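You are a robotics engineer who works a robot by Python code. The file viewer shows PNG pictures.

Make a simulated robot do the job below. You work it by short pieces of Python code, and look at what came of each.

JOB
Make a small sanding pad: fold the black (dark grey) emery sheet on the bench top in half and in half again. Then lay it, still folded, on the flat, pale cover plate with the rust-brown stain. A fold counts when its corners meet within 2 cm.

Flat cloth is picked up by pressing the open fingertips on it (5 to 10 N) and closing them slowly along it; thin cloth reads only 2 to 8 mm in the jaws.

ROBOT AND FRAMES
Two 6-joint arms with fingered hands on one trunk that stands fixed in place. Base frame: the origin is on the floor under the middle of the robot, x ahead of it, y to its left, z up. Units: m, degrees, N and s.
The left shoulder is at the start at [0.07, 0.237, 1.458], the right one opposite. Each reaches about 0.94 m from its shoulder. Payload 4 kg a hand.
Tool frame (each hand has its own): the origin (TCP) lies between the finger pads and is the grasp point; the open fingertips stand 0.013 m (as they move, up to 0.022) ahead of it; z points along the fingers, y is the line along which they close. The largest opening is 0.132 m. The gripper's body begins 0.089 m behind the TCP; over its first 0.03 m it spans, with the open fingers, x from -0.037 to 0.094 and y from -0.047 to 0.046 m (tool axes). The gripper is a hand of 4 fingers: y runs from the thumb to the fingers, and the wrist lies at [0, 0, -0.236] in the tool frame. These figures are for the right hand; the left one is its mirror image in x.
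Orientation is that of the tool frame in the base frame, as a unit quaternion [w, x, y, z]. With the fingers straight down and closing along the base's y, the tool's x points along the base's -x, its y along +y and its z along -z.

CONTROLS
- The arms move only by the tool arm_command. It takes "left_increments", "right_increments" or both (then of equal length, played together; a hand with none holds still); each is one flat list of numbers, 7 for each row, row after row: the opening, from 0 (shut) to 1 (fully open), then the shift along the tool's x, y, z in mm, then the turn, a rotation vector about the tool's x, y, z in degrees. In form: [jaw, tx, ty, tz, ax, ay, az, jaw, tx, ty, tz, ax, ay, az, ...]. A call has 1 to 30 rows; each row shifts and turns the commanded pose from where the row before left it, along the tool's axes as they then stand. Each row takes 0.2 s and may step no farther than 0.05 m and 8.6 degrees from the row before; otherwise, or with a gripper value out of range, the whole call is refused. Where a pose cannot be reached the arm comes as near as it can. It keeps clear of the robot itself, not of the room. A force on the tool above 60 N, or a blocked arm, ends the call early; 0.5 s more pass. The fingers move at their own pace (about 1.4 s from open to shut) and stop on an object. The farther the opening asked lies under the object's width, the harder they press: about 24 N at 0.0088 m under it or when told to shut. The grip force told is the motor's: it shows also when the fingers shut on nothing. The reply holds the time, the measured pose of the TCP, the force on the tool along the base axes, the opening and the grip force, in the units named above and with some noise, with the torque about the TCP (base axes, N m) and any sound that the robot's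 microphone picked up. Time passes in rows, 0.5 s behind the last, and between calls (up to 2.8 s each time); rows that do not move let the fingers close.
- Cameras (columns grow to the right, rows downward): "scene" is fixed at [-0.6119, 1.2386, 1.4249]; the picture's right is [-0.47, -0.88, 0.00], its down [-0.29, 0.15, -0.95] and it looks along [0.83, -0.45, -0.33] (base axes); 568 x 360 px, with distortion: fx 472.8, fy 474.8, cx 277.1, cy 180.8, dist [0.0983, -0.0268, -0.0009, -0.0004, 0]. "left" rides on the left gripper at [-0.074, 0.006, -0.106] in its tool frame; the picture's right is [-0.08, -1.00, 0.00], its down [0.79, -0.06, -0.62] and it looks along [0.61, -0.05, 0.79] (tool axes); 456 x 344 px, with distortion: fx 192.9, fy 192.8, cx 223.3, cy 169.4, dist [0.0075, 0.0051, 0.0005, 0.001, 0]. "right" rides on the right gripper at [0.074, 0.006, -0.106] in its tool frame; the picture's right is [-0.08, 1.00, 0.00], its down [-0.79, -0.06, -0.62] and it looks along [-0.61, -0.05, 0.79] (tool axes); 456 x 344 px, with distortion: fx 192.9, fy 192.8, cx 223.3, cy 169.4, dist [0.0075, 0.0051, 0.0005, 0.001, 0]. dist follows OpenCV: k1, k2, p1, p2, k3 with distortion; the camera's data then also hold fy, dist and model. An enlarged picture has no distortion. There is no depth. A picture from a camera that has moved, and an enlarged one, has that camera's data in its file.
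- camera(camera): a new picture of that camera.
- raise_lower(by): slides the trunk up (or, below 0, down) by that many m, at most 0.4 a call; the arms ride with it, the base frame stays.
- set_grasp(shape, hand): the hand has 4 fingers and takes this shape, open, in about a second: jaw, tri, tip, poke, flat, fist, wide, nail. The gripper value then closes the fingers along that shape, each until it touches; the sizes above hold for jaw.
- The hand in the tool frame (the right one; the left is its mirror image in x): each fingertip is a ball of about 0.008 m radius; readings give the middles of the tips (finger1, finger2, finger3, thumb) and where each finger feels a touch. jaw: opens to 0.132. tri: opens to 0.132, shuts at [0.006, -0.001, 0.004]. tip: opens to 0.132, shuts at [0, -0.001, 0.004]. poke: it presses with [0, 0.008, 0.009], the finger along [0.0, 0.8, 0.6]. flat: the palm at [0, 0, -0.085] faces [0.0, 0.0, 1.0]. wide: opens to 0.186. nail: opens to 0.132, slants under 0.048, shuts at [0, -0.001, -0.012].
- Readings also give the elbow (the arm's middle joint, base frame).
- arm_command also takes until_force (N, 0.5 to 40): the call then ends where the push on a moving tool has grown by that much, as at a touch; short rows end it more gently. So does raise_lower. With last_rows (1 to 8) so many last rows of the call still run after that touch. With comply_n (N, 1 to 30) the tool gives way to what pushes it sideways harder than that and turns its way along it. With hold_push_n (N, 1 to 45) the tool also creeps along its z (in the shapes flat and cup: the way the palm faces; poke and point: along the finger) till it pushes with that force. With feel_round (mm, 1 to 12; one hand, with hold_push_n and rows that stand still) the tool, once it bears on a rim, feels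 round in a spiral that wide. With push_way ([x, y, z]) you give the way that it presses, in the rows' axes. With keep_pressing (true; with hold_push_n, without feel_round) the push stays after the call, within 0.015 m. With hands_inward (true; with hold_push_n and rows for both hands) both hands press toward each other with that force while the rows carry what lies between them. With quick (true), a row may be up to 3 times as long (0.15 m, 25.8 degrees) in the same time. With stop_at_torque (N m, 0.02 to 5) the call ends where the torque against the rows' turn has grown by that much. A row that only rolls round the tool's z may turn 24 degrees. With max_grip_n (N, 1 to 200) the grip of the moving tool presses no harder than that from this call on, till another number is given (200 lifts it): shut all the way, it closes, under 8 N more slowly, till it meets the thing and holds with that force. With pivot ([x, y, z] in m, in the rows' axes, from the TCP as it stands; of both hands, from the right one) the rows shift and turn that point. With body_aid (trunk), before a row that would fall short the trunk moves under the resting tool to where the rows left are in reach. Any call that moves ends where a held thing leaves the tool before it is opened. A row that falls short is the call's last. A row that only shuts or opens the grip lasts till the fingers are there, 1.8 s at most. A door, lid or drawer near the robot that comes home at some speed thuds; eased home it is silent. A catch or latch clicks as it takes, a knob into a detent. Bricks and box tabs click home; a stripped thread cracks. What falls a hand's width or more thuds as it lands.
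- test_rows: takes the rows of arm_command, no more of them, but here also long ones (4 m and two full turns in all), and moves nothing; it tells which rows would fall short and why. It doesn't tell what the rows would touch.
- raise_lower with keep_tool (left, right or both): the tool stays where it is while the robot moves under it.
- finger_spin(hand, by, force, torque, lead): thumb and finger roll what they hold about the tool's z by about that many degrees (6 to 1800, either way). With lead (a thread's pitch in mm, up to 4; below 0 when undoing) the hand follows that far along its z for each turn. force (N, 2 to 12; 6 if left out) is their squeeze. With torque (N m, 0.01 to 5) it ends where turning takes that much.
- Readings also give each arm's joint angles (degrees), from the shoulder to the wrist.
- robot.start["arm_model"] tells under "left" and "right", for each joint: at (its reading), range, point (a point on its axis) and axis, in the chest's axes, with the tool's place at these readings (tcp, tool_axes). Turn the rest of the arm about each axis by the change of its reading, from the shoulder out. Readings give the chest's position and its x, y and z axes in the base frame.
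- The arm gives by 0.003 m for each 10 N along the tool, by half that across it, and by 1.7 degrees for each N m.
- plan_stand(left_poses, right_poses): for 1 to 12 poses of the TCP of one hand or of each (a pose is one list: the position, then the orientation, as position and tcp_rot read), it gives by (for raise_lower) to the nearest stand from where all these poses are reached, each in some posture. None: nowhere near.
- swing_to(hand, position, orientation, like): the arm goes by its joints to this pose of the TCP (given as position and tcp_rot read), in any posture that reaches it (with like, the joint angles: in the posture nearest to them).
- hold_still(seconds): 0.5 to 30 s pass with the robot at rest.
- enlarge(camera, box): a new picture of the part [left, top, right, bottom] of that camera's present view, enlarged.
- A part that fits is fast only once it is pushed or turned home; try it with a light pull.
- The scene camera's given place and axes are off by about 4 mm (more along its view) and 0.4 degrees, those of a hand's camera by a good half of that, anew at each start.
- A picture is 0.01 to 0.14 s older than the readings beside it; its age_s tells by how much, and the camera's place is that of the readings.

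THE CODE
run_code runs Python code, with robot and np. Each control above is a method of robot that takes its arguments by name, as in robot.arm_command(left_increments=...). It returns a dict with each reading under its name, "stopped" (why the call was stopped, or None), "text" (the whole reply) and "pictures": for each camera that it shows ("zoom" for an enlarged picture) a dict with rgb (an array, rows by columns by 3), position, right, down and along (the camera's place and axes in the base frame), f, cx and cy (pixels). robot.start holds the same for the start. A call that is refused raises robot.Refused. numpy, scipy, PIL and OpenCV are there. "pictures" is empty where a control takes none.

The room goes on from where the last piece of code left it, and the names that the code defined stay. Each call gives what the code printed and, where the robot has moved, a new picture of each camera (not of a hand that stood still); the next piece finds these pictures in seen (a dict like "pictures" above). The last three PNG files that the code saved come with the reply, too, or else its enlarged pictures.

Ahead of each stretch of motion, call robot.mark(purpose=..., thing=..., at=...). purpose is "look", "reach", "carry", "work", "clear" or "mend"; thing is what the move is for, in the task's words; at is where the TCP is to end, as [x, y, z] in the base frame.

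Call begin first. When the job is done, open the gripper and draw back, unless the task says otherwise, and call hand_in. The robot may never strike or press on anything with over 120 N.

Request:
begin()

```text
The code runs in /workdir/runs/start0.
time_s: 0.0
left_position: [0.3004, 0.3778, 1.035]
left_tcp_rot: [-0.001, 0.0, 1.0, 0.001]
left_contact_force: [-0.6, -0.3, -0.1]
left_ft_torque: [0.01, -0.01, 0.0]
left_opening: 0.1317
left_gripper_force: 0.0
left_shape: jaw
left_fingertips: [[-0.0231, 0.074, 0.0051], [-0.0003, 0.0743, 0.005], [0.023, 0.074, 0.005], [0.0006, -0.0755, 0.0038]]
left_joint angles: [-37.7, 87.1, 0.0, 134.9, -120.2, 66.2, -39.5]
left_elbow: [0.0843, 0.5953, 1.4249]
right_position: [0.6984, -0.2377, 1.1109]
right_tcp_rot: [0.0, 0.0, 1.0, 0.0]
right_contact_force: [0.1, 0.0, 0.5]
right_ft_torque: [0.01, -0.03, -0.02]
right_opening: 0.1321
right_gripper_force: 0.0
right_shape: jaw
right_fingertips: [[0.023, 0.0738, 0.0048], [0.0005, 0.0735, 0.0053], [-0.0229, 0.0744, 0.0051], [-0.0003, -0.075, 0.0041]]
right_joint angles: [51.0, 0.0, 0.0, 59.8, 0.0, -110.8, -90.0]
right_elbow: [0.3682, -0.2382, 1.257]
trunk travel left (down, up): [-0.94, 0.0]
chest position: [0.0, 0.0003, 1.4577]
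chest axes: [[1.0, 0.0, -0.0003], [0.0, 1.0, -0.0001], [0.0003, 0.0001, 1.0]]
at 0 s; pictures: scene, right, left
```

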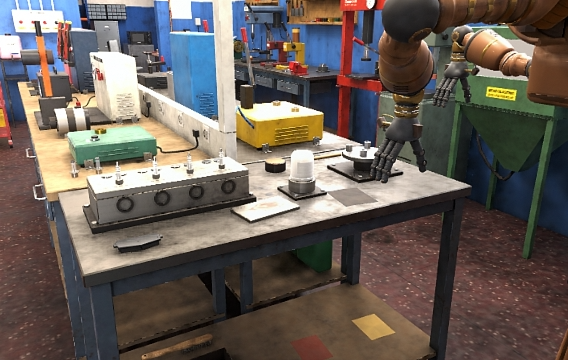

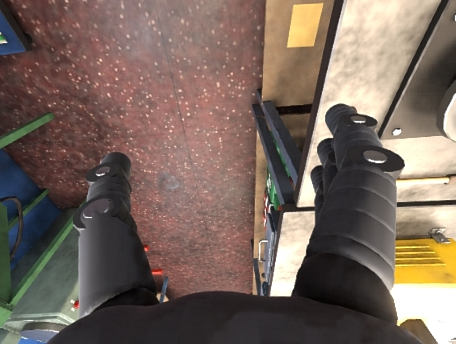

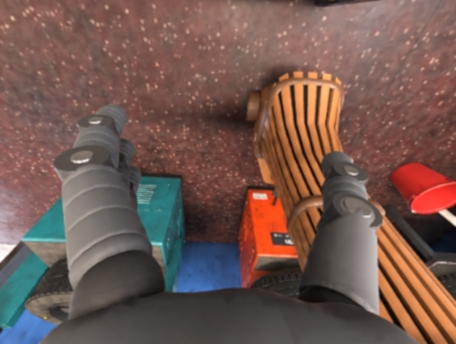

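```python
import numpy as np, json
from PIL import Image
print(robot.start.keys())
for k,v in robot.start['pictures'].items():
    print(k,{a:b for a,b in v.items() if a!='rgb'})
print(robot.start['arm_model'])
r=robot.enlarge(camera='scene',box=[220,140,430,250])
z1=r['pictures']['zoom']; print({a:b for a,b in z1.items() if a!='rgb'}, z1['rgb'].shape)
r=robot.enlarge(camera='scene',box=[310,165,405,225])
z2=r['pictures']['zoom']; print({a:b for a,b in z2.items() if a!='rgb'}, z2['rgb'].shape)
r=robot.enlarge(camera='scene',box=[220,175,315,235])
z3=r['pictures']['zoom']; print({a:b for a,b in z3.items() if a!='rgb'}, z3['rgb'].shape)
```

```text
dict_keys(['stopped', 'text', 'time_s', 'left_position', 'left_tcp_rot', 'left_contact_force', 'left_ft_torque', 'left_opening', 'left_gripper_force', 'left_shape', 'left_fingertips', 'left_joint angles', 'left_elbow', 'right_position', 'right_tcp_rot', 'right_contact_force', 'right_ft_torque', 'right_opening', 'right_gripper_force', 'right_shape', 'right_fingertips', 'right_joint angles', 'right_elbow', 'trunk travel left (down, up)', 'chest position', 'chest axes', 'pictures', 'arm_model'])
scene {'position': array([-0.6119,  1.2386,  1.4249]), 'right': array([-0.4708, -0.8822,  0.    ]), 'down': array([-0.2874,  0.1534, -0.9455]), 'along': array([ 0.8341, -0.4451, -0.3257]), 'f': 472.8, 'cx': 277.1, 'cy': 180.8, 'fy': 474.8, 'dist': array([ 0.0983, -0.0268, -0.0009, -0.0004,  0.    ]), 'model': 'radial', 'age_s': 0.09}
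right {'position': array([ 0.6258, -0.2306,  1.2169]), 'right': array([7.720e-02, 9.971e-01, 1.000e-04]), 'down': array([ 0.7854, -0.0609,  0.616 ]), 'along': array([ 0.6141, -0.0475, -0.7877]), 'f': 192.9, 'cx': 223.3, 'cy': 169.4, 'fy': 192.8, 'dist': array([0.0075, 0.0051, 0.0005, 0.001 , 0.    ]), 'model': 'radial', 'age_s': 0.082}
left {'position': array([0.3732, 0.3811, 1.1404]), 'right': array([ 0.0792, -0.9969, -0.0011]), 'down': array([-0.7833, -0.0629,  0.6185]), 'along': array([-0.6166, -0.0481, -0.7858]), 'f': 192.9, 'cx': 223.3, 'cy': 169.4, 'fy': 192.8, 'dist': array([0.0075, 0.0051, 0.0005, 0.001 , 0.    ]), 'model': 'radial', 'age_s': 0.072}
{'left': {'at': [-37.69, 87.12, 0.0, 134.92, -120.2, 66.24, -39.5], 'range': [[-66.0, 170.0], [-23.0, 147.0], [0.0, 0.0], [2.0, 144.0], [-164.0, 164.0], [-115.0, 115.0], [-172.0, 172.0]], 'point': [[0.0696, 0.1636, 0.0003], [0.0696, 0.2366, 0.0003], [0.0663, 0.344, -0.004], [0.0833, 0.5945, -0.033], [0.1637, 0.5396, -0.0916], [0.299, 0.3757, -0.1856], [0.2989, 0.3758, -0.2406]], 'axis': [[0.0, -1.0, -0.0001], [0.7916, 0.0001, -0.6111], [0.0, 0.0, 0.0], [-0.6103, -0.0501, -0.7906], [-0.5822, 0.7052, 0.4047], [0.7713, 0.6364, 0.0005], [0.0008, -0.0018, 1.0]], 'slides': [False, False, False, False, False, False, False], 'tcp': [0.2988, 0.3762, -0.422], 'tool_axes': [[-1.0, -0.0005, 0.0008], [-0.0005, 1.0, 0.0018], [-0.0008, 0.0018, -1.0]]}, 'right': {'at': [50.96, 0.01, 0.0, 59.8, 0.01, -110.77, -89.97], 'range': [[-66.0, 170.0], [-23.0, 147.0], [0.0, 0.0], [2.0, 144.0], [-164.0, 164.0], [-115.0, 115.0], [-172.0, 172.0]], 'point': [[0.0696, -0.1639, 0.0003], [0.0696, -0.2369, 0.0003], [0.1531, -0.2369, -0.0674], [0.3677, -0.2369, -0.2011], [0.481, -0.2369, -0.1915], [0.6982, -0.2369, -0.1091], [0.6982, -0.2369, -0.1641]],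 'axis': [[0.0, -1.0, -0.0001], [-0.6296, 0.0001, -0.7769], [0.0, 0.0, 0.0], [-0.0001, -1.0, 0.0], [0.9349, -0.0001, 0.3548], [0.0, -1.0, -0.0002], [0.0003, 0.0002, -1.0]], 'slides': [False, False, False, False, False, False, False], 'tcp': [0.6982, -0.2369, -0.3455], 'tool_axes': [[-1.0, 0.0005, -0.0003], [0.0005, 1.0, 0.0002], [0.0003, 0.0002, -1.0]]}}
{'position': array([-0.6119,  1.2386,  1.4249]), 'right': array([-0.4708, -0.8822,  0.    ]), 'down': array([-0.2874,  0.1534, -0.9455]), 'along': array([ 0.8341, -0.4451, -0.3257]), 'f': 1287.8, 'cx': 155.3, 'cy': 140.3, 'age_s': 0.09} (357, 568, 3)
{'position': array([-0.6119,  1.2386,  1.4249]), 'right': array([-0.4708, -0.8822,  0.    ]), 'down': array([-0.2874,  0.1534, -0.9455]), 'along': array([ 0.8341, -0.4451, -0.3257]), 'f': 2831.2, 'cx': -194.8, 'cy': 94.1, 'age_s': 0.09} (357, 568, 3)
{'position': array([-0.6119,  1.2386,  1.4249]), 'right': array([-0.4708, -0.8822,  0.    ]), 'down': array([-0.2874,  0.1534, -0.9455]), 'along': array([ 0.8341, -0.4451, -0.3257]), 'f': 2829.3, 'cx': 341.3, 'cy': 34.4, 'age_s': 0.09} (357, 568, 3)
at 0 s; pictures: 002_zoom.png, 003_zoom.png, 004_zoom.png
```

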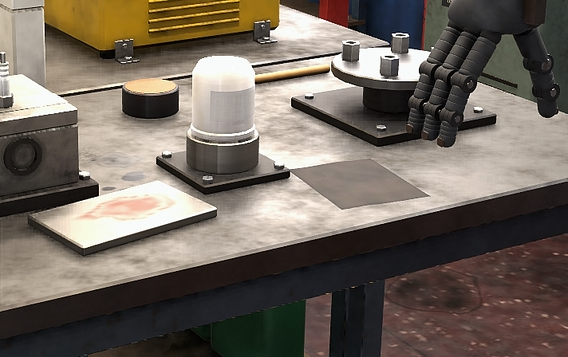

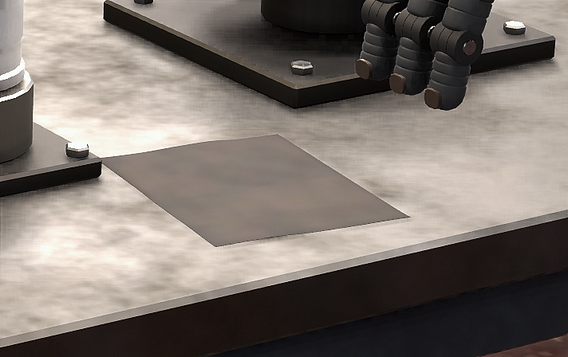

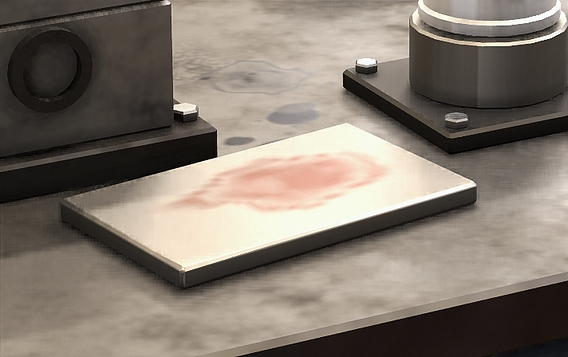

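```python
r=robot.enlarge(camera='right',box=[250,0,456,155]); zr1=r['pictures']['zoom']
r=robot.enlarge(camera='right',box=[250,100,456,255]); zr2=r['pictures']['zoom']
r=robot.enlarge(camera='scene',box=[310,130,480,237]); z4=r['pictures']['zoom']
for z in (zr1,zr2,z4): print({a:b for a,b in z.items() if a!='rgb'}, z['rgb'].shape)
```

```text
{'position': array([ 0.6258, -0.2306,  1.2169]), 'right': array([7.720e-02, 9.971e-01, 1.000e-04]), 'down': array([ 0.7854, -0.0609,  0.616 ]), 'along': array([ 0.6141, -0.0475, -0.7877]), 'f': 434.7, 'cx': -57.8, 'cy': 378.8, 'age_s': 0.082} (347, 456, 3)
{'position': array([ 0.6258, -0.2306,  1.2169]), 'right': array([7.720e-02, 9.971e-01, 1.000e-04]), 'down': array([ 0.7854, -0.0609,  0.616 ]), 'along': array([ 0.6141, -0.0475, -0.7877]), 'f': 432.3, 'cx': -55.7, 'cy': 155.4, 'age_s': 0.082} (347, 456, 3)
{'position': array([-0.6119,  1.2386,  1.4249]), 'right': array([-0.4708, -0.8822,  0.    ]), 'down': array([-0.2874,  0.1534, -0.9455]), 'along': array([ 0.8341, -0.4451, -0.3257]), 'f': 1589.0, 'cx': -106.8, 'cy': 169.6, 'age_s': 0.09} (357, 568, 3)
at 0 s; pictures: 005_zoom.png, 006_zoom.png, 007_zoom.png
```

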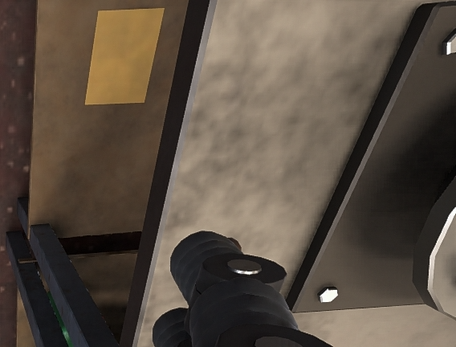

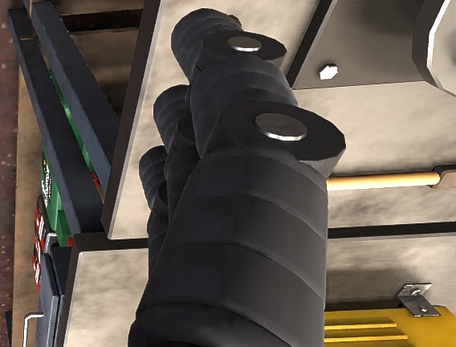

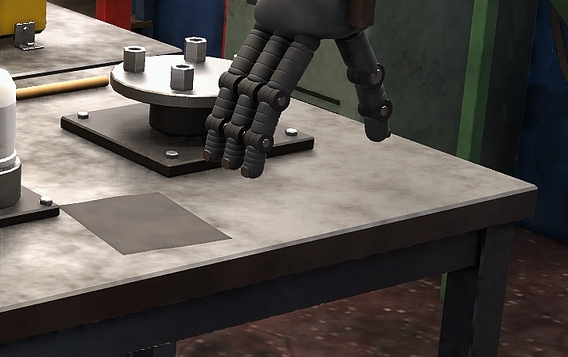

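```python
import cv2
def ray(p,u,v):
    if 'dist' in p:
        K=np.array([[p['f'],0,p['cx']],[0,p.get('fy',p['f']),p['cy']],[0,0,1.]])
        x,y=cv2.undistortPoints(np.array([[[u,v]]],float),K,np.array(p['dist'],float))[0,0]
    else:
        x=(u-p['cx'])/p['f']; y=(v-p['cy'])/p['f']
    d=x*np.array(p['right'])+y*np.array(p['down'])+np.array(p['along'])
    return np.array(p['position']),d/np.linalg.norm(d)
def onz(p,u,v,z):
    o,d=ray(p,u,v); return o+d*(z-o[2])/d[2]
def tri(*obs):
    A=np.zeros((3,3));b=np.zeros(3);rs=[]
    for p,u,v in obs:
        o,d=ray(p,u,v);M=np.eye(3)-np.outer(d,d);A+=M;b+=M@o;rs.append((o,M))
    X=np.linalg.solve(A,b)
    return X,[np.linalg.norm(M@(X-o)) for o,M in rs]
def proj(p,X):
    X=np.array(X,float)-p['position']
    c=np.array([X@p['right'],X@p['down'],X@p['along']])
    if 'dist' in p:
        K=np.array([[p['f'],0,p['cx']],[0,p.get('fy',p['f']),p['cy']],[0,0,1.]])
        return cv2.projectPoints(c[None],np.zeros(3),np.zeros(3),K,np.array(p['dist'],float))[0][0,0]
    return np.array([p['cx']+p['f']*c[0]/c[2],p['cy']+p['f']*c[1]/c[2]])
np.set_printoptions(precision=4,suppress=True)
print(tri((z4,292,130),(zr1,452,44)))
print(tri((z4,314,138),(zr1,427,3)))
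for z in (0.80,0.82,0.84,0.86,0.88,0.9):
    print(z,'corner',onz(z4,537,186,z),'edge',onz(z4,400,140,z),'| R edge',onz(zr1,216,0,z),onz(zr2,112,238,z))
```

```text
(array([0.6515, 0.0667, 0.8965]), [np.float64(0.0005851398127883862), np.float64(0.0005851398127883764)])
(array([0.6328, 0.0491, 0.8889]), [np.float64(0.002371613544208471), np.float64(0.0023716135442082616)])
0.8 corner [ 0.581  -0.2534  0.8   ] edge [ 0.7862 -0.2407  0.8   ] | R edge [ 0.619  -0.0312  0.8   ] [ 1.12   -0.0267  0.8   ]
0.82 corner [ 0.5428 -0.2057  0.82  ] edge [ 0.7415 -0.1934  0.82  ] | R edge [ 0.6193 -0.0407  0.82  ] [ 1.0963 -0.0365  0.82  ]
0.84 corner [ 0.5047 -0.1579  0.84  ] edge [ 0.6967 -0.146   0.84  ] | R edge [ 0.6196 -0.0503  0.84  ] [ 1.0725 -0.0463  0.84  ]
0.86 corner [ 0.4665 -0.1102  0.86  ] edge [ 0.652  -0.0987  0.86  ] | R edge [ 0.62   -0.0599  0.86  ] [ 1.0488 -0.056   0.86  ]
0.88 corner [ 0.4283 -0.0624  0.88  ] edge [ 0.6072 -0.0513  0.88  ] | R edge [ 0.6203 -0.0694  0.88  ] [ 1.0251 -0.0658  0.88  ]
0.9 corner [ 0.3901 -0.0147  0.9   ] edge [ 0.5625 -0.004   0.9   ] | R edge [ 0.6206 -0.079   0.9   ] [ 1.0014 -0.0756  0.9   ]
at 0 s; pictures: none, as the robot has not moved
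```

```python
for z in (0.87,0.875,0.88):
    print(z)
    C=[onz(z2,*p,z) for p in [(102,158),(279,134),(410,217),(216,246)]]
    for c in C: print('  sheet',c)
    print('  sides',[np.linalg.norm(C[i]-C[(i+1)%4]) for i in range(4)])
z=0.875
print('plate bottom',[onz(z3,*p,z) for p in [(61,219),(184,288),(477,201)]])
for h in (0.008,0.01,0.012):print('plate top',[onz(z3,*p,z+h) for p in [(61,200),(184,271),(477,184),(349,123)]])
print('lamp base',[onz(z1,*p,z) for p in [(156,165),(205,194),(290,178)]])
print('flange base',[onz(z4,*p,z) for p in [(61,126),(168,177),(314,149)]])
print('bench front',[onz(z4,*p,z) for p in [(0,309),(537,186)]])
S=robot.start['pictures']['scene']
print('bench left corner',onz(S,82,278,z))
print('lamp top', tri((z1,224,57),(z1,224,57.5)) if 0 else [onz(z1,224,57,zz) for zz in (0.98,1.0,1.02)], 'lamp base centre',onz(z1,223,165,0.885))
Image.fromarray(S['rgb']).resize((1704,1080),Image.LANCZOS).save('s.png')
```

```text
0.87
  sheet [0.6325 0.3846 0.87  ]
  sheet [0.6177 0.272  0.87  ]
  sheet [0.4791 0.2901 0.87  ]
  sheet [0.4942 0.4059 0.87  ]
  sides [np.float64(0.11355519691150708), np.float64(0.1398201845411147), np.float64(0.11681700016900713), np.float64(0.1399022325071008)]
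0.875
  sheet [0.6213 0.3923 0.875 ]
  sheet [0.6066 0.2807 0.875 ]
  sheet [0.4693 0.2986 0.875 ]
  sheet [0.4843 0.4134 0.875 ]
  sides [np.float64(0.11253199275840269), np.float64(0.13856031623564422), np.float64(0.1157644051053109), np.float64(0.13864162489755755)]
0.88
  sheet [0.6101 0.4    0.88  ]
  sheet [0.5956 0.2894 0.88  ]
  sheet [0.4594 0.3072 0.88  ]
  sheet [0.4743 0.4209 0.88  ]
  sides [np.float64(0.1115087886052986), np.float64(0.1373004479301736), np.float64(0.11471181004161461), np.float64(0.13738101728801427)]
plate bottom [array([0.6117, 0.7451, 0.875 ]), array([0.5061, 0.7264, 0.875 ]), array([0.5338, 0.5488, 0.875 ])]
plate top [array([0.6167, 0.7427, 0.883 ]), array([0.5077, 0.7255, 0.883 ]), array([0.5367, 0.5473, 0.883 ]), array([0.6446, 0.5634, 0.883 ])]
plate top [array([0.6122, 0.7445, 0.885 ]), array([0.5035, 0.7274, 0.885 ]), array([0.5325, 0.5498, 0.885 ]), array([0.6399, 0.5659, 0.885 ])]
plate top [array([0.6077, 0.7463, 0.887 ]), array([0.4994, 0.7293, 0.887 ]), array([0.5282, 0.5524, 0.887 ]), array([0.6353, 0.5684, 0.887 ])]
lamp base [array([0.7129, 0.5307, 0.875 ]), array([0.5989, 0.5266, 0.875 ]), array([0.5963, 0.4094, 0.875 ])]
flange base [array([0.8415, 0.2434, 0.875 ]), array([0.6397, 0.2442, 0.875 ]), array([0.6392, 0.0444, 0.875 ])]
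bench front [array([0.434, 0.578, 0.875]), array([ 0.4378, -0.0744,  0.875 ])]
bench left corner [0.4189 1.1778 0.875 ]
lamp top [array([0.7799, 0.3942, 0.98  ]), array([0.7173, 0.4322, 1.    ]), array([0.6548, 0.4701, 1.02  ])] lamp base centre [0.6503 0.4715 0.885 ]
at 0 s; pictures: s.png
```

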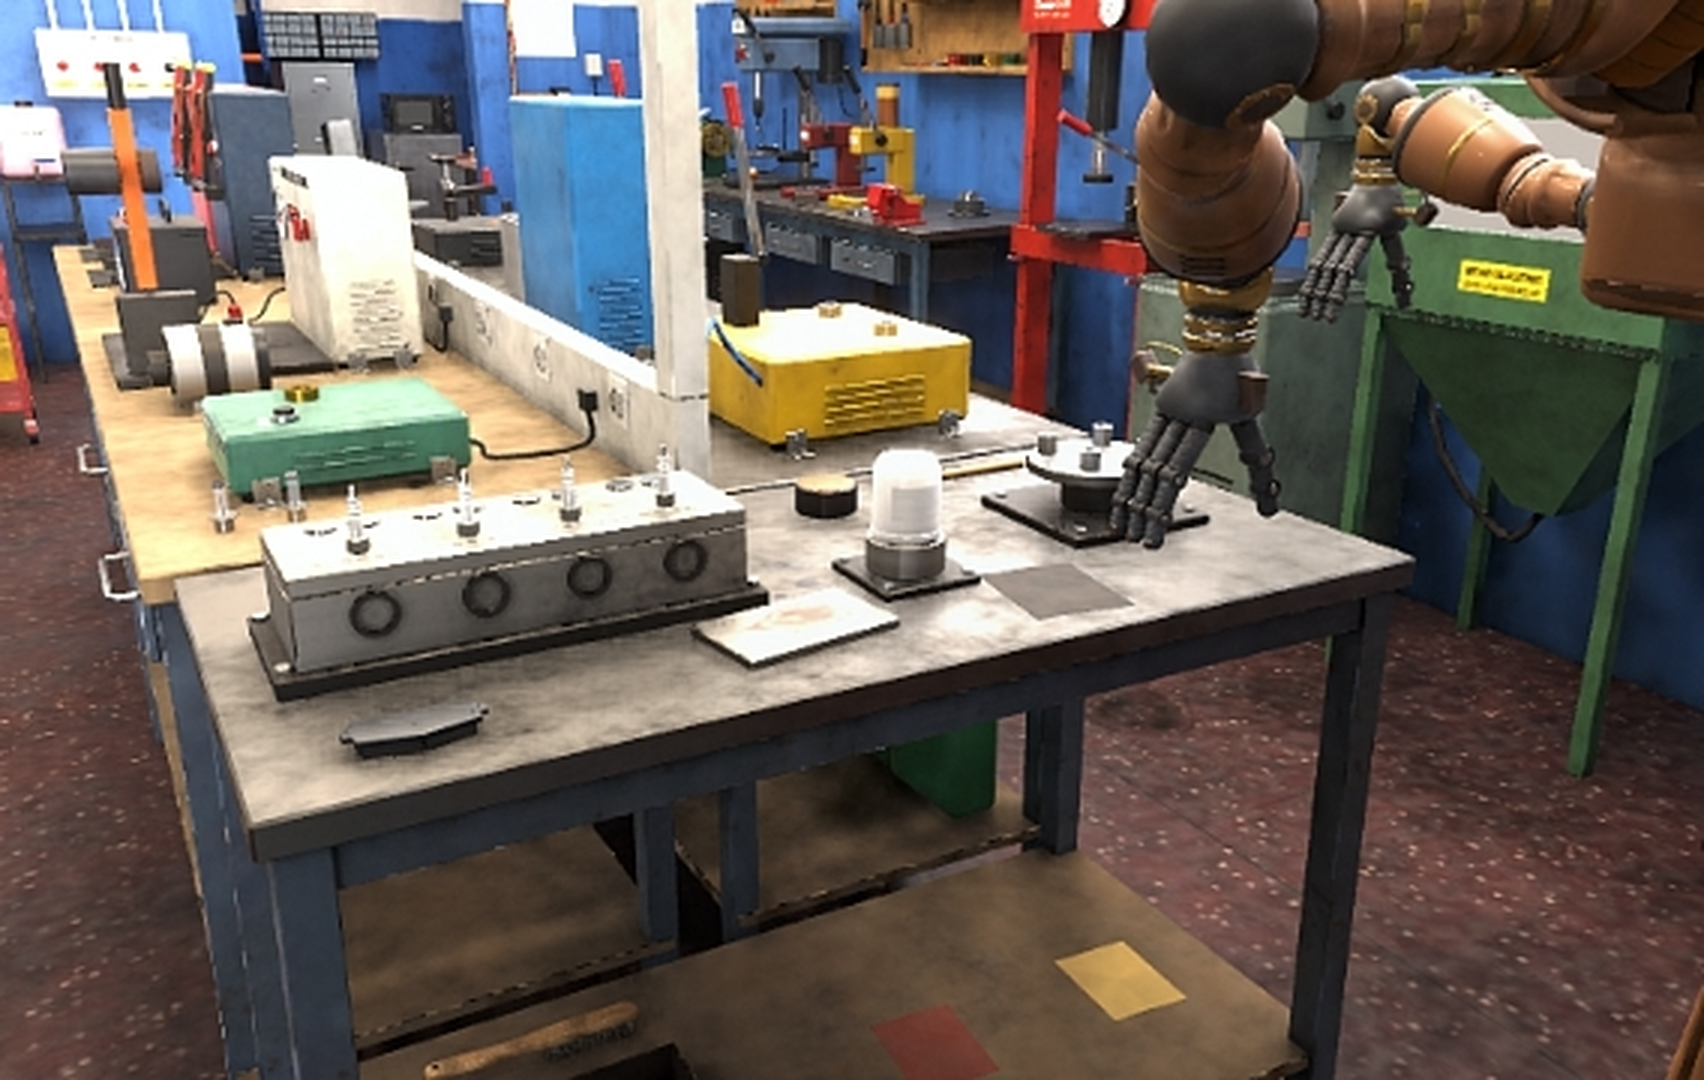

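```python
from scipy.spatial.transform import Rotation as Rot, Slerp
def q2R(q): return Rot.from_quat([q[1],q[2],q[3],q[0]])
def R2q(R):
    x,y,z,w=R.as_quat(); return [float(w),float(x),float(y),float(z)]
DOWN=Rot.from_matrix(np.diag([-1.,1,-1]))
def ori(yaw,tilt=0.):
    # yaw about base z; tilt about tool x (positive: wrist leans to the fingers' side, negative: to the thumb's side)
    return Rot.from_euler('z',yaw,degrees=True)*DOWN*Rot.from_euler('x',tilt,degrees=True)
last=robot.start
def pose(r=None,h='left'):
    r=r or last
    return np.array(r[h+'_position'],float),q2R(r[h+'_tcp_rot'])
def mkrows(path,p0=None,R0=None,h='left'):
    if p0 is None: p0,R0=pose(h=h)
    out=[];p,R=np.array(p0,float),R0
    for (pp,RR,j) in path:
        t=R.inv().apply(np.array(pp)-p)*1000
        a=(R.inv()*RR).as_rotvec(degrees=True)
        out+=[float(j)]+[float(x) for x in t]+[float(x) for x in a]
        p,R=np.array(pp,float),RR
    return out
def ease(n):
    s=np.arange(1,n+1)/n
    return 0.5*s+0.5*(3*s**2-2*s**3)
def seg(p0,R0,p1,R1,j0,j1,n,via=None):
    sl=Slerp([0,1],Rot.concatenate([R0,R1]));out=[]
    p0=np.array(p0,float);p1=np.array(p1,float)
    for s in ease(n):
        s=min(s,1.)
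        p=p0+(p1-p0)*s if via is None else (1-s)**2*p0+2*s*(1-s)*np.array(via)+s*s*p1
        out.append((p,sl(s),j0+(j1-j0)*s))
    return out
def show(r,h='left'):
    p,R=pose(r,h)
    print('t',r['time_s'],'stopped',r['stopped'],'pos',p,'F',r[h+'_contact_force'],'T',r[h+'_ft_torque'],'open',r[h+'_opening'],'grip',r[h+'_gripper_force'])
    print(' z axis',R.apply([0,0,1]),'y axis',R.apply([0,1,0]),'joints',r[h+'_joint angles'])
    tips=np.array(r[h+'_fingertips']);print(' tips tool',tips.tolist());print(' tips base',(p+R.apply(tips)).round(4).tolist())
    for k in r:
        if 'touch' in k or 'sound' in k or 'mean' in k: print(' ',k,r[k])
def go(path,h='left',**kw):
    global last
    r=robot.arm_command(**{h+'_increments':mkrows(path,h=h)},**kw); last=r; show(r,h); return r
print(ori(0,-45).apply([0,0,1]))
p0,R0=pose()
path=seg(p0,R0,[0.545,0.346,0.96],ori(-7.5),1,0.5,8,via=[0.48,0.355,1.035])
path+=[([0.545,0.346,0.89],ori(-7.5),0.2),([0.545,0.346,0.98],ori(-7.5),0.),([0.535,0.33,0.95],ori(-7.5,-45),0.),([0.53,0.27,0.895],ori(-7.5,-50),0.),([0.53,0.22,0.95],ori(-7.5,-50),0.)]
print(robot.test_rows(left_increments=mkrows(path))['text'])
for yaw in (82.5,-97.5):
    print(yaw,robot.test_rows(left_increments=mkrows(path+[([0.53,0.31,0.95],ori(yaw),0.),([0.53,0.31,0.89],ori(yaw),0.)]))['text'])
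```

```text
[ 0.      0.7071 -0.7071]
left hand would fall short: row 9, 11, 12, 13 (row 9: joint 4 at its end (1 is at the shoulder); short by 0.047 m and 1.0 degrees; no clear posture reaches the last pose from here; with body_aid the robot looks for a place from which the rows are in reach)
left fingertips at the last pose, as now bent (base frame): [[0.558, 0.267, 1.004], [0.536, 0.27, 1.004], [0.513, 0.273, 1.004], [0.523, 0.173, 0.89]]
82.5 left hand would fall short: row 9, 11, 12, 13, 14, 15 (row 9: joint 4 at its end (1 is at the shoulder); short by 0.047 m and 1.0 degrees; another posture of the arm reaches the last pose; with body_aid the robot looks for a place from which the rows are in reach)
left fingertips at the last pose, as now bent (base frame): [[0.459, 0.341, 0.885], [0.456, 0.318, 0.885], [0.453, 0.295, 0.885], [0.604, 0.299, 0.886]]
-97.5 left hand would fall short: row 9, 11, 12, 13, 14, 15 (row 9: joint 4 at its end (1 is at the shoulder); short by 0.047 m and 1.0 degrees; another posture of the arm reaches the last pose; with body_aid the robot looks for a place from which the rows are in reach)
left fingertips at the last pose, as now bent (base frame): [[0.599, 0.276, 0.885], [0.602, 0.299, 0.885], [0.605, 0.322, 0.885], [0.454, 0.319, 0.886]]
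at 0 s; pictures: scene
```

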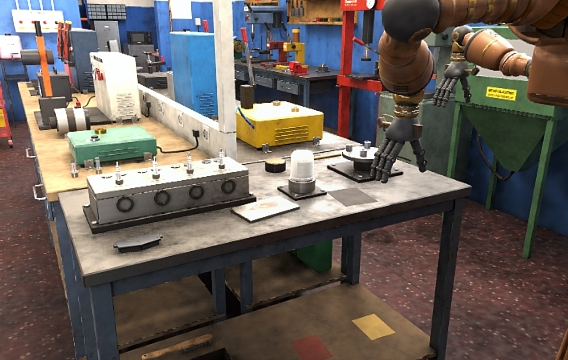

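```python
AM=robot.start['arm_model']
def fk(q,h='left',chest=(0,0.0003,1.4577),pts=False):
    m=AM[h];R=np.eye(3);t=np.zeros(3);P=[]
    for i in range(7):
        a=np.array(m['axis'][i],float);p=np.array(m['point'][i],float)
        P.append(R@p+t+np.array(chest))
        if np.linalg.norm(a)<0.5: continue
        Ri=Rot.from_rotvec(a/np.linalg.norm(a)*np.radians(q[i]-m['at'][i])).as_matrix()
        t=R@(p-Ri@p)+t;R=R@Ri
    T=R@np.array(m['tcp'])+t+np.array(chest)
    A=R@np.array(m['tool_axes']).T
    return (T,Rot.from_matrix(A),P) if pts else (T,Rot.from_matrix(A))
from scipy.optimize import least_squares
IDX=[0,1,3,4,5,6]
def ik(p,R,q0,h='left',cz=1.4577):
    rg=np.array(AM[h]['range'])[IDX]
    def f(x):
        q=np.zeros(7);q[IDX]=x
        T,A=fk(q,h,(0,0,cz))
        return np.r_[(T-p)*1000,(R.inv()*A).as_rotvec(degrees=True)*3]
    x0=np.clip(np.array(q0,float)[IDX],rg[:,0]+.01,rg[:,1]-.01)
    s=least_squares(f,x0,bounds=(rg[:,0],rg[:,1]))
    q=np.zeros(7);q[IDX]=s.x
    return q,np.linalg.norm(s.fun)
q=np.array(robot.start['left_joint angles'])
print(fk(q)[0])
for pp,RR,j in path:
    q,e=ik(np.array(pp),RR,q);print(np.round(pp,3),q.round(1),round(e,1))
def P(p,R): return [float(x) for x in p]+R2q(R)
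poses=[P([0.545,0.346,0.89],ori(-7.5)),P([0.545,0.346,0.98],ori(-7.5)),P([0.53,0.27,0.895],ori(-7.5,-50)),P([0.53,0.31,0.89],ori(82.5)),P([0.57,0.65,0.9],ori(82.5))]
print(robot.plan_stand(left_poses=poses)['text'])
```

```text
[0.2989 0.3764 1.0356]
[0.33  0.374 1.034] [ -21.1   59.4    0.   130.7 -126.5   92.3  -56.4] 0.0
[0.369 0.369 1.032] [ -10.4   44.8    0.   125.1 -134.2  104.9  -66.7] 0.0
[0.411 0.364 1.026] [  -1.7   34.3    0.   118.2 -142.8  111.4  -76. ] 0.0
[0.451 0.358 1.016] [   5.1   27.     0.   110.5 -150.6  113.3  -83.8] 0.0
[0.486 0.354 1.003] [  10.3   22.     0.   102.9 -156.6  112.3  -89.7] 0.0
[0.514 0.35  0.987] [  14.    18.7    0.    96.  -160.7  109.7  -93.9] 0.0
[0.533 0.348 0.972] [  16.6   16.6    0.    90.3 -163.4  106.9  -96.8] 0.0
[0.545 0.346 0.96 ] [  18.1   15.8    0.    86.3 -164.   104.5  -98.4] 1.6
[0.545 0.346 0.89 ] [  17.    14.6    0.    76.1 -164.    93.3 -100.9] 6.2
[0.545 0.346 0.98 ] [  18.8   16.     0.    88.7 -164.   107.5  -97.9] 0.2
[0.535 0.33  0.95 ] [   5.7   20.1    0.   100.7 -164.    93.9  -99.2] 128.3
[0.53  0.27  0.895] [   3.8   13.9    0.    94.9 -164.    85.6 -102.4] 162.0
[0.53 0.22 0.95] [   6.2   10.4    0.   102.3 -164.    96.5  -99.9] 173.2
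by: None
at 0 s; pictures: scene
```

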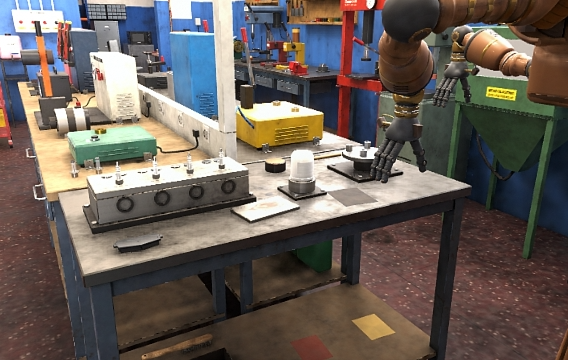

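```python
q0=np.array(robot.start['left_joint angles'])
for yaw,j7 in ((-7.5,80),(172.5,-100)):
    print('yaw',yaw)
    for tgt in ([0.545,0.346,1.0],[0.50,0.35,1.02]):
        q1,e=ik(np.array(tgt),ori(yaw),[18,16,0,88,16,-107,j7]);print(' target',tgt,q1.round(1),round(e,2))
        for s in np.linspace(0,1,11):
            T,A=fk(q0+(q1-q0)*s);d=np.array(tgt)-fk(q0)[0];u=T-fk(q0)[0]
            print('    ',T.round(3),A.apply([0,0,1]).round(2),round(np.linalg.norm(u-d*np.clip(u@d/(d@d),0,1)),3))
    sg=-1 if yaw<0 else 1
    q=q1
    for pp,RR in [([0.545,0.346,0.89],ori(yaw)),([0.545,0.346,0.98],ori(yaw)),([0.535,0.33,0.95],ori(yaw,45*sg)),([0.53,0.27,0.895],ori(yaw,50*sg)),([0.53,0.31,0.89],ori(82.5)),([0.57,0.65,0.97],ori(82.5)),([0.54,0.65,0.91],ori(90,45))]:
        q,e=ik(np.array(pp),RR,q);print('  ',np.round(pp,3),q.round(1),round(e,1))
```

```text
yaw -7.5
 target [0.545, 0.346, 1.0] [  19.6   16.5    0.    90.9   16.6 -110.5   82.8] 0.0
     [0.299 0.376 1.036] [-0.  0. -1.] 0.0
     [0.365 0.303 1.057] [ 0.19 -0.39 -0.9 ] 0.072
     [0.452 0.266 1.118] [ 0.48 -0.61 -0.63] 0.139
     [0.537 0.285 1.199] [ 0.76 -0.59 -0.26] 0.206
     [0.6   0.355 1.265] [ 0.94 -0.33  0.04] 0.27
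     [0.631 0.453 1.287] [0.98 0.07 0.17] 0.318
     [0.634 0.539 1.253] [0.89 0.45 0.06] 0.331
     [0.62  0.578 1.175] [ 0.72  0.65 -0.24] 0.3
     [0.599 0.55  1.084] [ 0.5   0.61 -0.61] 0.227
     [0.575 0.463 1.017] [ 0.27  0.35 -0.9 ] 0.122
     [0.545 0.346 1.   ] [-0. -0. -1.] 0.0
 target [0.5, 0.35, 1.02] [  13.4   20.9    0.   102.2   22.5 -114.7   87.3] 0.0
     [0.299 0.376 1.036] [-0.  0. -1.] 0.0
     [0.358 0.294 1.059] [ 0.18 -0.41 -0.9 ] 0.08
     [0.438 0.249 1.124] [ 0.46 -0.64 -0.61] 0.147
     [0.52  0.261 1.206] [ 0.73 -0.63 -0.25] 0.207
     [0.582 0.327 1.273] [ 0.93 -0.37  0.05] 0.267
     [0.614 0.422 1.296] [0.99 0.02 0.16] 0.307
     [0.617 0.508 1.263] [0.92 0.4  0.04] 0.313
     [0.601 0.549 1.188] [ 0.75  0.6  -0.26] 0.279
     [0.574 0.528 1.101] [ 0.54  0.57 -0.62] 0.209
     [0.54  0.452 1.037] [ 0.28  0.33 -0.9 ] 0.111
     [0.5  0.35 1.02] [ 0. -0. -1.] 0.0
   [0.545 0.346 0.89 ] [ 17.3  13.4   0.   76.1  12.8 -93.8  79.3] 0.0
   [0.545 0.346 0.98 ] [  18.8   16.     0.    88.7   15.9 -107.6   82.1] 0.0
   [0.535 0.33  0.95 ] [ 11.4  -9.7   0.   83.5 -54.2 -89.   81.9] 0.0
   [0.53  0.27  0.895] [ 12.8 -16.4   0.   67.3 -66.6 -83.4  96.1] 0.0
   [0.53 0.31 0.89] [ 14.3   9.6   0.   81.2   9.3 -95.7 171. ] 0.0
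   [0.57 0.65 0.97] [ 47.4  37.5   0.   26.   24.6 -80.9 138.9] 0.0
   [0.54 0.65 0.91] [ -1.   47.8   0.   59.6  85.7 -31.  133.4] 0.0
yaw 172.5
 target [0.545, 0.346, 1.0] [  19.6   16.5    0.    90.9   16.6 -110.5  -97.2] 0.0
     [0.299 0.376 1.036] [-0.  0. -1.] 0.0
     [0.365 0.303 1.057] [ 0.19 -0.39 -0.9 ] 0.072
     [0.452 0.266 1.118] [ 0.48 -0.61 -0.63] 0.139
     [0.537 0.285 1.199] [ 0.76 -0.59 -0.26] 0.206
     [0.6   0.355 1.265] [ 0.94 -0.33  0.04] 0.27
     [0.631 0.453 1.287] [0.98 0.07 0.17] 0.318
     [0.634 0.539 1.253] [0.89 0.45 0.06] 0.331
     [0.62  0.578 1.175] [ 0.72  0.65 -0.24] 0.3
     [0.599 0.55  1.084] [ 0.5   0.61 -0.61] 0.227
     [0.575 0.464 1.017] [ 0.27  0.35 -0.9 ] 0.122
     [0.545 0.346 1.   ] [-0. -0. -1.] 0.0
 target [0.5, 0.35, 1.02] [  13.4   21.     0.   102.2   22.5 -114.7  -92.8] 0.0
     [0.299 0.376 1.036] [-0.  0. -1.] 0.0
     [0.358 0.294 1.059] [ 0.18 -0.41 -0.9 ] 0.08
     [0.438 0.249 1.124] [ 0.46 -0.64 -0.61] 0.147
     [0.52  0.261 1.206] [ 0.73 -0.63 -0.25] 0.207
     [0.582 0.327 1.273] [ 0.93 -0.37  0.05] 0.267
     [0.614 0.422 1.296] [0.99 0.02 0.16] 0.307
     [0.617 0.508 1.263] [0.92 0.4  0.04] 0.313
     [0.601 0.549 1.188] [ 0.75  0.6  -0.26] 0.279
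     [0.574 0.528 1.101] [ 0.54  0.57 -0.62] 0.209
     [0.54  0.452 1.037] [ 0.28  0.33 -0.9 ] 0.111
     [0.5  0.35 1.02] [ 0. -0. -1.] 0.0
   [0.545 0.346 0.89 ] [  17.3   13.4    0.    76.1   12.8  -93.8 -100.7] 0.0
   [0.545 0.346 0.98 ] [  18.8   16.     0.    88.7   15.9 -107.6  -97.9] 0.0
   [0.535 0.33  0.95 ] [ 11.4  -9.7   0.   83.5 -54.2 -89.  -98.1] 0.0
   [0.53  0.27  0.895] [ 12.8 -16.4   0.   67.3 -66.6 -83.4 -83.9] 0.0
   [0.53 0.31 0.89] [  11.9   10.     0.    85.    10.4  -94.8 -172. ] 49.9
   [0.57 0.65 0.97] [  11.9   45.2    0.    75.9   33.3  -76.3 -172. ] 100.7
   [0.54 0.65 0.91] [  -9.6   46.9    0.    75.4   37.   -23.9 -172. ] 45.9
at 0 s; pictures: none, as the robot has not moved
```

```python
Rs=Rot.from_euler('y',-14,degrees=True)*ori(172.5)
tg=np.array([0.48,0.35,1.05])
q1,e=ik(tg,Rs,[18,16,0,88,16,-107,-100]);print(q1.round(1),e,Rs.apply([0,0,1]))
for s in np.linspace(0,1,11):
    T,A=fk(q0+(q1-q0)*s);print(T.round(3),round(np.linalg.norm(T-[0.655,0.47,1.0]),3))
robot.mark(purpose='reach',thing='emery sheet',at=[0.545,0.346,0.89])
try:
    r=robot.swing_to(hand='left',position=tg.tolist(),orientation=R2q(Rs),like=[float(x) for x in q1]);last=r;show(r);print(r['text'])
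except robot.Refused as ex: print('refused',ex)
```

```text
[   2.1   30.6    0.   118.5   30.8 -102.8  -83.1] 5.235435845640091e-13 [ 0.2419  0.     -0.9703]
[0.299 0.376 1.036] 0.37
[0.339 0.286 1.059] 0.37
[0.403 0.227 1.12 ] 0.37
[0.474 0.22  1.198] 0.367
[0.537 0.263 1.264] 0.356
[0.579 0.339 1.294] 0.331
[0.597 0.416 1.277] 0.288
[0.591 0.465 1.22 ] 0.229
[0.567 0.468 1.146] 0.17
[0.529 0.423 1.082] 0.157
[0.48 0.35 1.05] 0.218
t 7.1 stopped None pos [0.48   0.3505 1.0496] F [0.8, -0.3, 0.1] T [0.0, -0.01, -0.01] open 0.1318 grip 0.1
 z axis [ 0.2407 -0.0019 -0.9706] y axis [-0.1271 -0.9914 -0.0296] joints [2.0, 30.8, 0.0, 118.7, 30.9, -102.7, -82.9]
 tips tool [[-0.0231, 0.074, 0.0051], [-0.0003, 0.0743, 0.005], [0.023, 0.074, 0.005], [0.0006, -0.0755, 0.0038]]
 tips base [[0.4496, 0.2801, 1.0369], [0.4715, 0.2769, 1.0425], [0.4939, 0.2741, 1.0481], [0.4911, 0.4253, 1.0483]]
time_s: 7.1
left_position: [0.48, 0.3505, 1.0496]
left_tcp_rot: [-0.007, 0.99, -0.065, 0.121]
left_contact_force: [0.8, -0.3, 0.1]
left_ft_torque: [0.0, -0.01, -0.01]
left_opening: 0.1318
left_gripper_force: 0.1
left_shape: jaw
left_fingertips: [[-0.0231, 0.074, 0.0051], [-0.0003, 0.0743, 0.005], [0.023, 0.074, 0.005], [0.0006, -0.0755, 0.0038]]
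left_joint angles: [2.0, 30.8, 0.0, 118.7, 30.9, -102.7, -82.9]
left_elbow: [0.1109, 0.4197, 1.1543]
right_position: [0.6984, -0.2379, 1.1107]
right_tcp_rot: [0.0, 0.0, 1.0, 0.0]
right_contact_force: [-0.5, -0.1, -0.1]
right_ft_torque: [0.04, 0.01, -0.02]
right_opening: 0.1321
right_gripper_force: 0.1
right_shape: jaw
right_fingertips: [[0.023, 0.0738, 0.0048], [0.0005, 0.0735, 0.0053], [-0.0229, 0.0744, 0.0051], [-0.0003, -0.075, 0.0041]]
right_joint angles: [50.9, 0.0, 0.0, 59.8, 0.0, -110.8, -90.0]
right_elbow: [0.3682, -0.2382, 1.257]
trunk travel left (down, up): [-0.94, 0.0]
chest position: [0.0001, 0.0004, 1.458]
chest axes: [[1.0, 0.0, -0.0004], [0.0, 1.0, -0.0001], [0.0004, 0.0001, 1.0]]
at 7 s; pictures: scene, left
```

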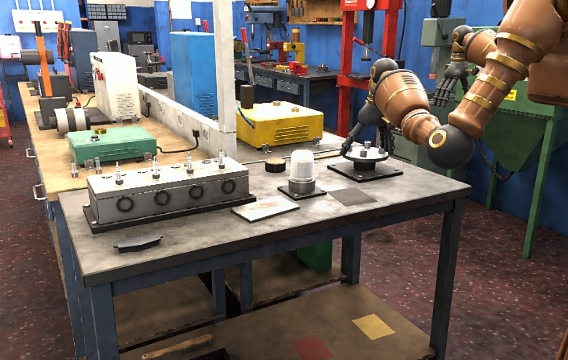

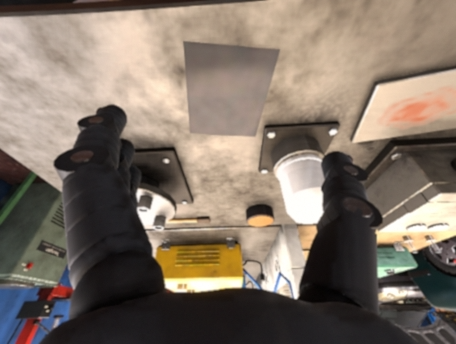

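```python
L1=seen['left']
r=robot.enlarge(camera='left',box=[155,28,310,145]); zl1=r['pictures']['zoom']
r=robot.enlarge(camera='left',box=[330,55,456,150]); zl2=r['pictures']['zoom']
r=robot.enlarge(camera='scene',box=[310,165,405,225]); z2b=r['pictures']['zoom']
for z in (zl1,zl2,z2b): print({a:b for a,b in z.items() if a!='rgb'}, z['rgb'].shape)
```

```text
{'position': array([0.3839, 0.3541, 1.134 ]), 'right': array([0.0522, 0.9986, 0.0122]), 'down': array([ 0.6125, -0.0417,  0.7894]), 'along': array([ 0.7888, -0.0338, -0.6138]), 'f': 568.6, 'cx': 201.1, 'cy': 416.8, 'age_s': 0.083} (347, 456, 3)
{'position': array([0.3839, 0.3541, 1.134 ]), 'right': array([0.0522, 0.9986, 0.0122]), 'down': array([ 0.6125, -0.0417,  0.7894]), 'along': array([ 0.7888, -0.0338, -0.6138]), 'f': 707.6, 'cx': -381.7, 'cy': 416.9, 'age_s': 0.083} (347, 456, 3)
{'position': array([-0.6119,  1.2386,  1.4249]), 'right': array([-0.4708, -0.8822,  0.    ]), 'down': array([-0.2874,  0.1534, -0.9455]), 'along': array([ 0.8341, -0.4451, -0.3257]), 'f': 2831.2, 'cx': -194.8, 'cy': 94.1, 'age_s': 0.1} (357, 568, 3)
at 7 s; pictures: 016_zoom.png, 017_zoom.png, 018_zoom.png
```

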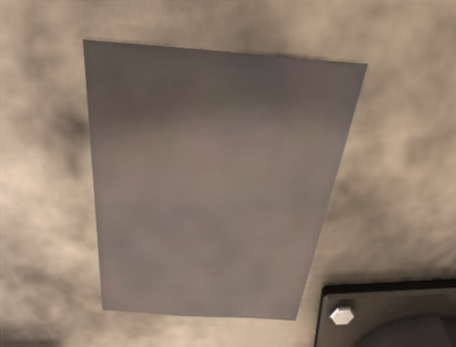

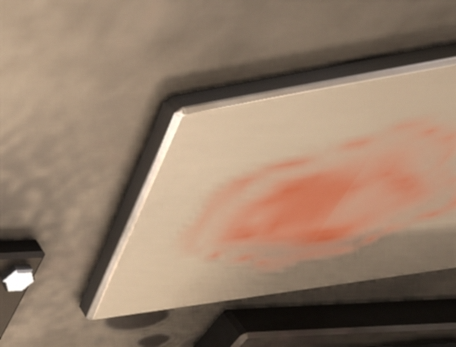

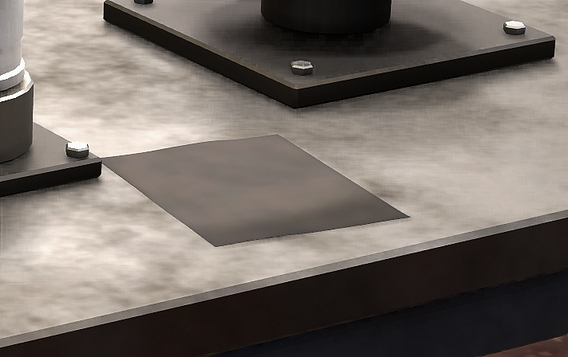

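```python
sc=[(102,158),(279,134),(410,217),(216,246)]
lc=[(296,320),(103,309),(83,40),(368,64)]
C=[]
for a,b in zip(sc,lc):
    X,e=tri((z2,*a),(zl1,*b));C.append(X);print(X,np.round(e,4))
for z in (0.87,0.875,0.88):
    C=np.array([onz(zl1,*b,z) for b in lc]);print(z,C.round(4).tolist(),'mid',C.mean(0),[round(np.linalg.norm(C[i]-C[(i+1)%4]),4) for i in range(4)])
    d=(C[0]+C[1]-C[2]-C[3]);print(np.degrees(np.arctan2(d[1],d[0])))
print(tri((z3,475,182),(zl2,182,114)),tri((z3,349,123),(zl2,93,319)))
print(tri((z2,77,146),(zl1,342,316)))
```

```text
[0.6149 0.3996 0.8809] [0.0034 0.0034]
[0.6026 0.2867 0.8787] [0.0025 0.0025]
[0.466  0.3044 0.8776] [0.0023 0.0023]
[0.4805 0.4187 0.8786] [0.0022 0.0022]
0.87 [[0.6292, 0.4036, 0.87], [0.6128, 0.2858, 0.87], [0.4701, 0.3046, 0.87], [0.4857, 0.4225, 0.87]] mid [0.5494 0.3541 0.87  ] [np.float64(0.119), np.float64(0.1439), np.float64(0.119), np.float64(0.1447)]
-7.5209500648935945
0.875 [[0.6245, 0.4027, 0.875], [0.6084, 0.2871, 0.875], [0.4685, 0.3056, 0.875], [0.4838, 0.4212, 0.875]] mid [0.5463 0.3541 0.875 ] [np.float64(0.1167), np.float64(0.1412), np.float64(0.1167), np.float64(0.142)]
-7.5209500648935865
0.88 [[0.6199, 0.4017, 0.88], [0.6041, 0.2883, 0.88], [0.4668, 0.3065, 0.88], [0.4818, 0.42, 0.88]] mid [0.5432 0.3541 0.88  ] [np.float64(0.1145), np.float64(0.1384), np.float64(0.1144), np.float64(0.1393)]
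-7.520950064893592
(array([0.5293, 0.5544, 0.8897]), [np.float64(0.001929247247840974), np.float64(0.0019292472478413148)]) (array([0.6331, 0.5708, 0.8902]), [np.float64(0.002169335786975925), np.float64(0.002169335786976017)])
(array([0.6025, 0.4234, 0.8949]), [np.float64(0.0017447477442672876), np.float64(0.0017447477442674)])
at 7 s; pictures: none, as the robot has not moved
```

```python
p0,R0=pose()
YAW=172.5
robot.mark(purpose='reach',thing='emery sheet',at=[0.544,0.353,0.90])
path=seg(p0,R0,[0.544,0.353,0.92],ori(YAW),1,0.27,8,via=[0.54,0.353,1.0])
r=go(path)
```

```text
t 9.2 stopped None pos [0.5447 0.3527 0.9218] F [0.0, -0.3, 0.2] T [-0.01, 0.0, 0.01] open 0.0388 grip 3.3
 z axis [ 0.0001  0.002  -1.    ] y axis [-0.1356 -0.9908 -0.002 ] joints [17.2, 15.2, 0.0, 81.0, 14.6, -98.3, -100.1]
 tips tool [[-0.0233, 0.0248, 0.0058], [-0.0001, 0.0249, 0.0055], [0.0228, 0.0247, 0.0049], [0.0001, -0.0314, 0.003]]
 tips base [[0.5183, 0.3313, 0.916], [0.5412, 0.3281, 0.9163], [0.5639, 0.3251, 0.9168], [0.5491, 0.3838, 0.9189]]
at 9 s; pictures: scene, left
```

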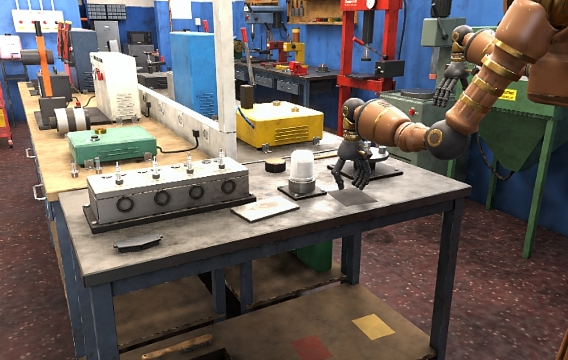

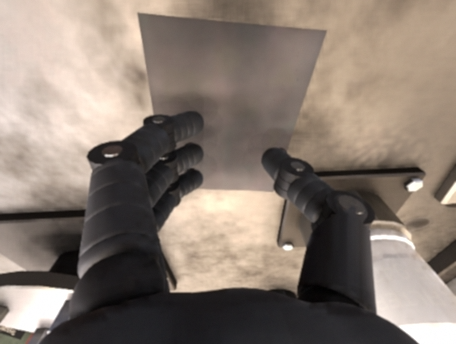

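```python
L2=seen['left']
r=robot.enlarge(camera='left',box=[100,0,370,205]); zl3=r['pictures']['zoom']
r=robot.enlarge(camera='scene',box=[305,140,425,216]); 
print(r.keys())
print({a:b for a,b in zl3.items() if a!='rgb'})
C=np.array([onz(zl1,*b,0.879) for b in lc])
print([proj(zl3,c).round(1) for c in C])
```

```text
dict_keys(['stopped', 'text', '4.73 times; it has an f, cx and cy of its own', 'pictures'])
{'position': array([0.471 , 0.3581, 1.0261]), 'right': array([0.0589, 0.9983, 0.0012]), 'down': array([ 0.7842, -0.047 ,  0.6187]), 'along': array([ 0.6177, -0.0355, -0.7857]), 'f': 327.8, 'cx': 208.9, 'cy': 285.9, 'age_s': 0.081}
[array([292.1, 324.6]), array([107.4, 314.2]), array([60.4, 25. ]), array([379.2,  53.9])]
at 9 s; pictures: 021_zoom.png, 022_zoom.png
```

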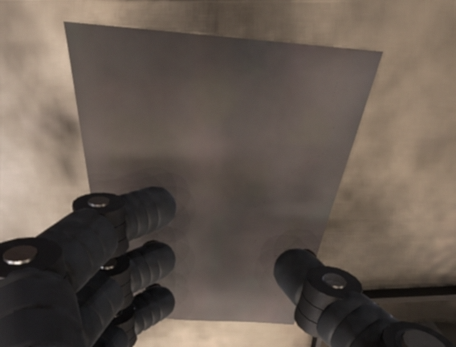

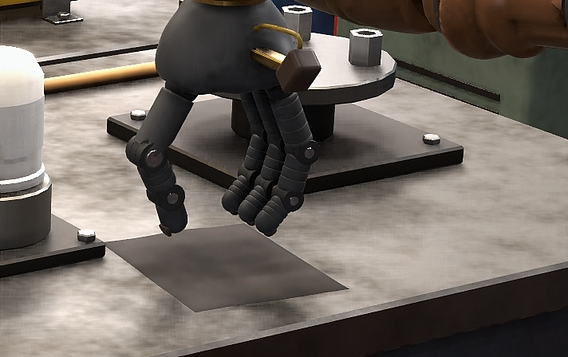

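```python
print(proj(zl3,[0.5412,0.3281,0.9163]),proj(zl3,[0.5491,0.3838,0.9189]),proj(zl3,[0.5183,0.3313,0.916]))
p0=np.array([0.544,0.353,0.92]);R0=ori(YAW)
Rg=ori(YAW,-1.3)
zs=[0.912,0.905,0.900,0.897,0.895,0.8935,0.892,0.8905,0.889,0.8875,0.886]
path=[([0.544,0.3525,z],Rg,0.27) for z in zs]
r=robot.arm_command(left_increments=mkrows(path,p0,R0),until_force=4);last=r;show(r);print(r['text'])
```

```text
[143.8253 257.1262] [283.9692 270.2359] [141.1886 202.2697]
t 11.6 stopped stopped in row 8 (left hand): the force on the tool changed by as much as was asked; the commanded pose now lies on the row's line, as far along as the tool got pos [0.5451 0.3521 0.8959] F [-0.1, 0.0, 2.5] T [0.08, -0.03, -0.02] open 0.0356 grip 0.0
 z axis [ 0.0031 -0.0142 -0.9999] y axis [-0.1337 -0.9909  0.0137] joints [17.2, 14.8, 0.0, 76.7, 15.1, -94.2, -101.0]
 tips tool [[-0.0231, 0.0261, 0.0052], [0.0011, 0.0261, 0.0049], [0.0229, 0.0264, 0.0059], [-0.0004, -0.0265, 0.0043]]
 tips base [[0.5187, 0.3292, 0.8909], [0.5427, 0.326, 0.8914], [0.5643, 0.3228, 0.8905], [0.5483, 0.3784, 0.8912]]
time_s: 11.6
left_position: [0.5451, 0.3521, 0.8959]
left_tcp_rot: [0.007, 0.998, -0.067, 0.002]
left_contact_force: [-0.1, 0.0, 2.5]
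left_ft_torque: [0.08, -0.03, -0.02]
left_opening: 0.0356
left_gripper_force: 0.0
left_shape: jaw
left_fingertips: [[-0.0231, 0.0261, 0.0052], [0.0011, 0.0261, 0.0049], [0.0229, 0.0264, 0.0059], [-0.0004, -0.0265, 0.0043]]
left_joint angles: [17.2, 14.8, 0.0, 76.7, 15.1, -94.2, -101.0]
left_elbow: [0.1991, 0.3305, 1.1354]
right_position: [0.6979, -0.2381, 1.1109]
right_tcp_rot: [0.0, 0.0, 1.0, 0.0]
right_contact_force: [0.6, -0.9, 0.4]
right_ft_torque: [-0.01, 0.0, 0.01]
right_opening: 0.1321
right_gripper_force: 0.0
right_shape: jaw
right_fingertips: [[0.023, 0.0738, 0.0048], [0.0005, 0.0735, 0.0053], [-0.0229, 0.0744, 0.0051], [-0.0003, -0.075, 0.0041]]
right_joint angles: [50.9, 0.0, 0.0, 59.8, 0.0, -110.8, -90.0]
right_elbow: [0.3682, -0.2382, 1.257]
left joints allow a turn about the tool's z of: [70.0, -270.0]
trunk travel left (down, up): [-0.94, 0.0]
chest position: [-0.0005, 0.0001, 1.458]
chest axes: [[1.0, 0.0001, 0.0], [-0.0001, 1.0, 0.0001], [0.0, -0.0001, 1.0]]
stopped in row 8 (left hand): the force on the tool changed by as much as was asked; the commanded pose now lies on the row's line, as far along as the tool got
at 12 s; pictures: scene, left
```

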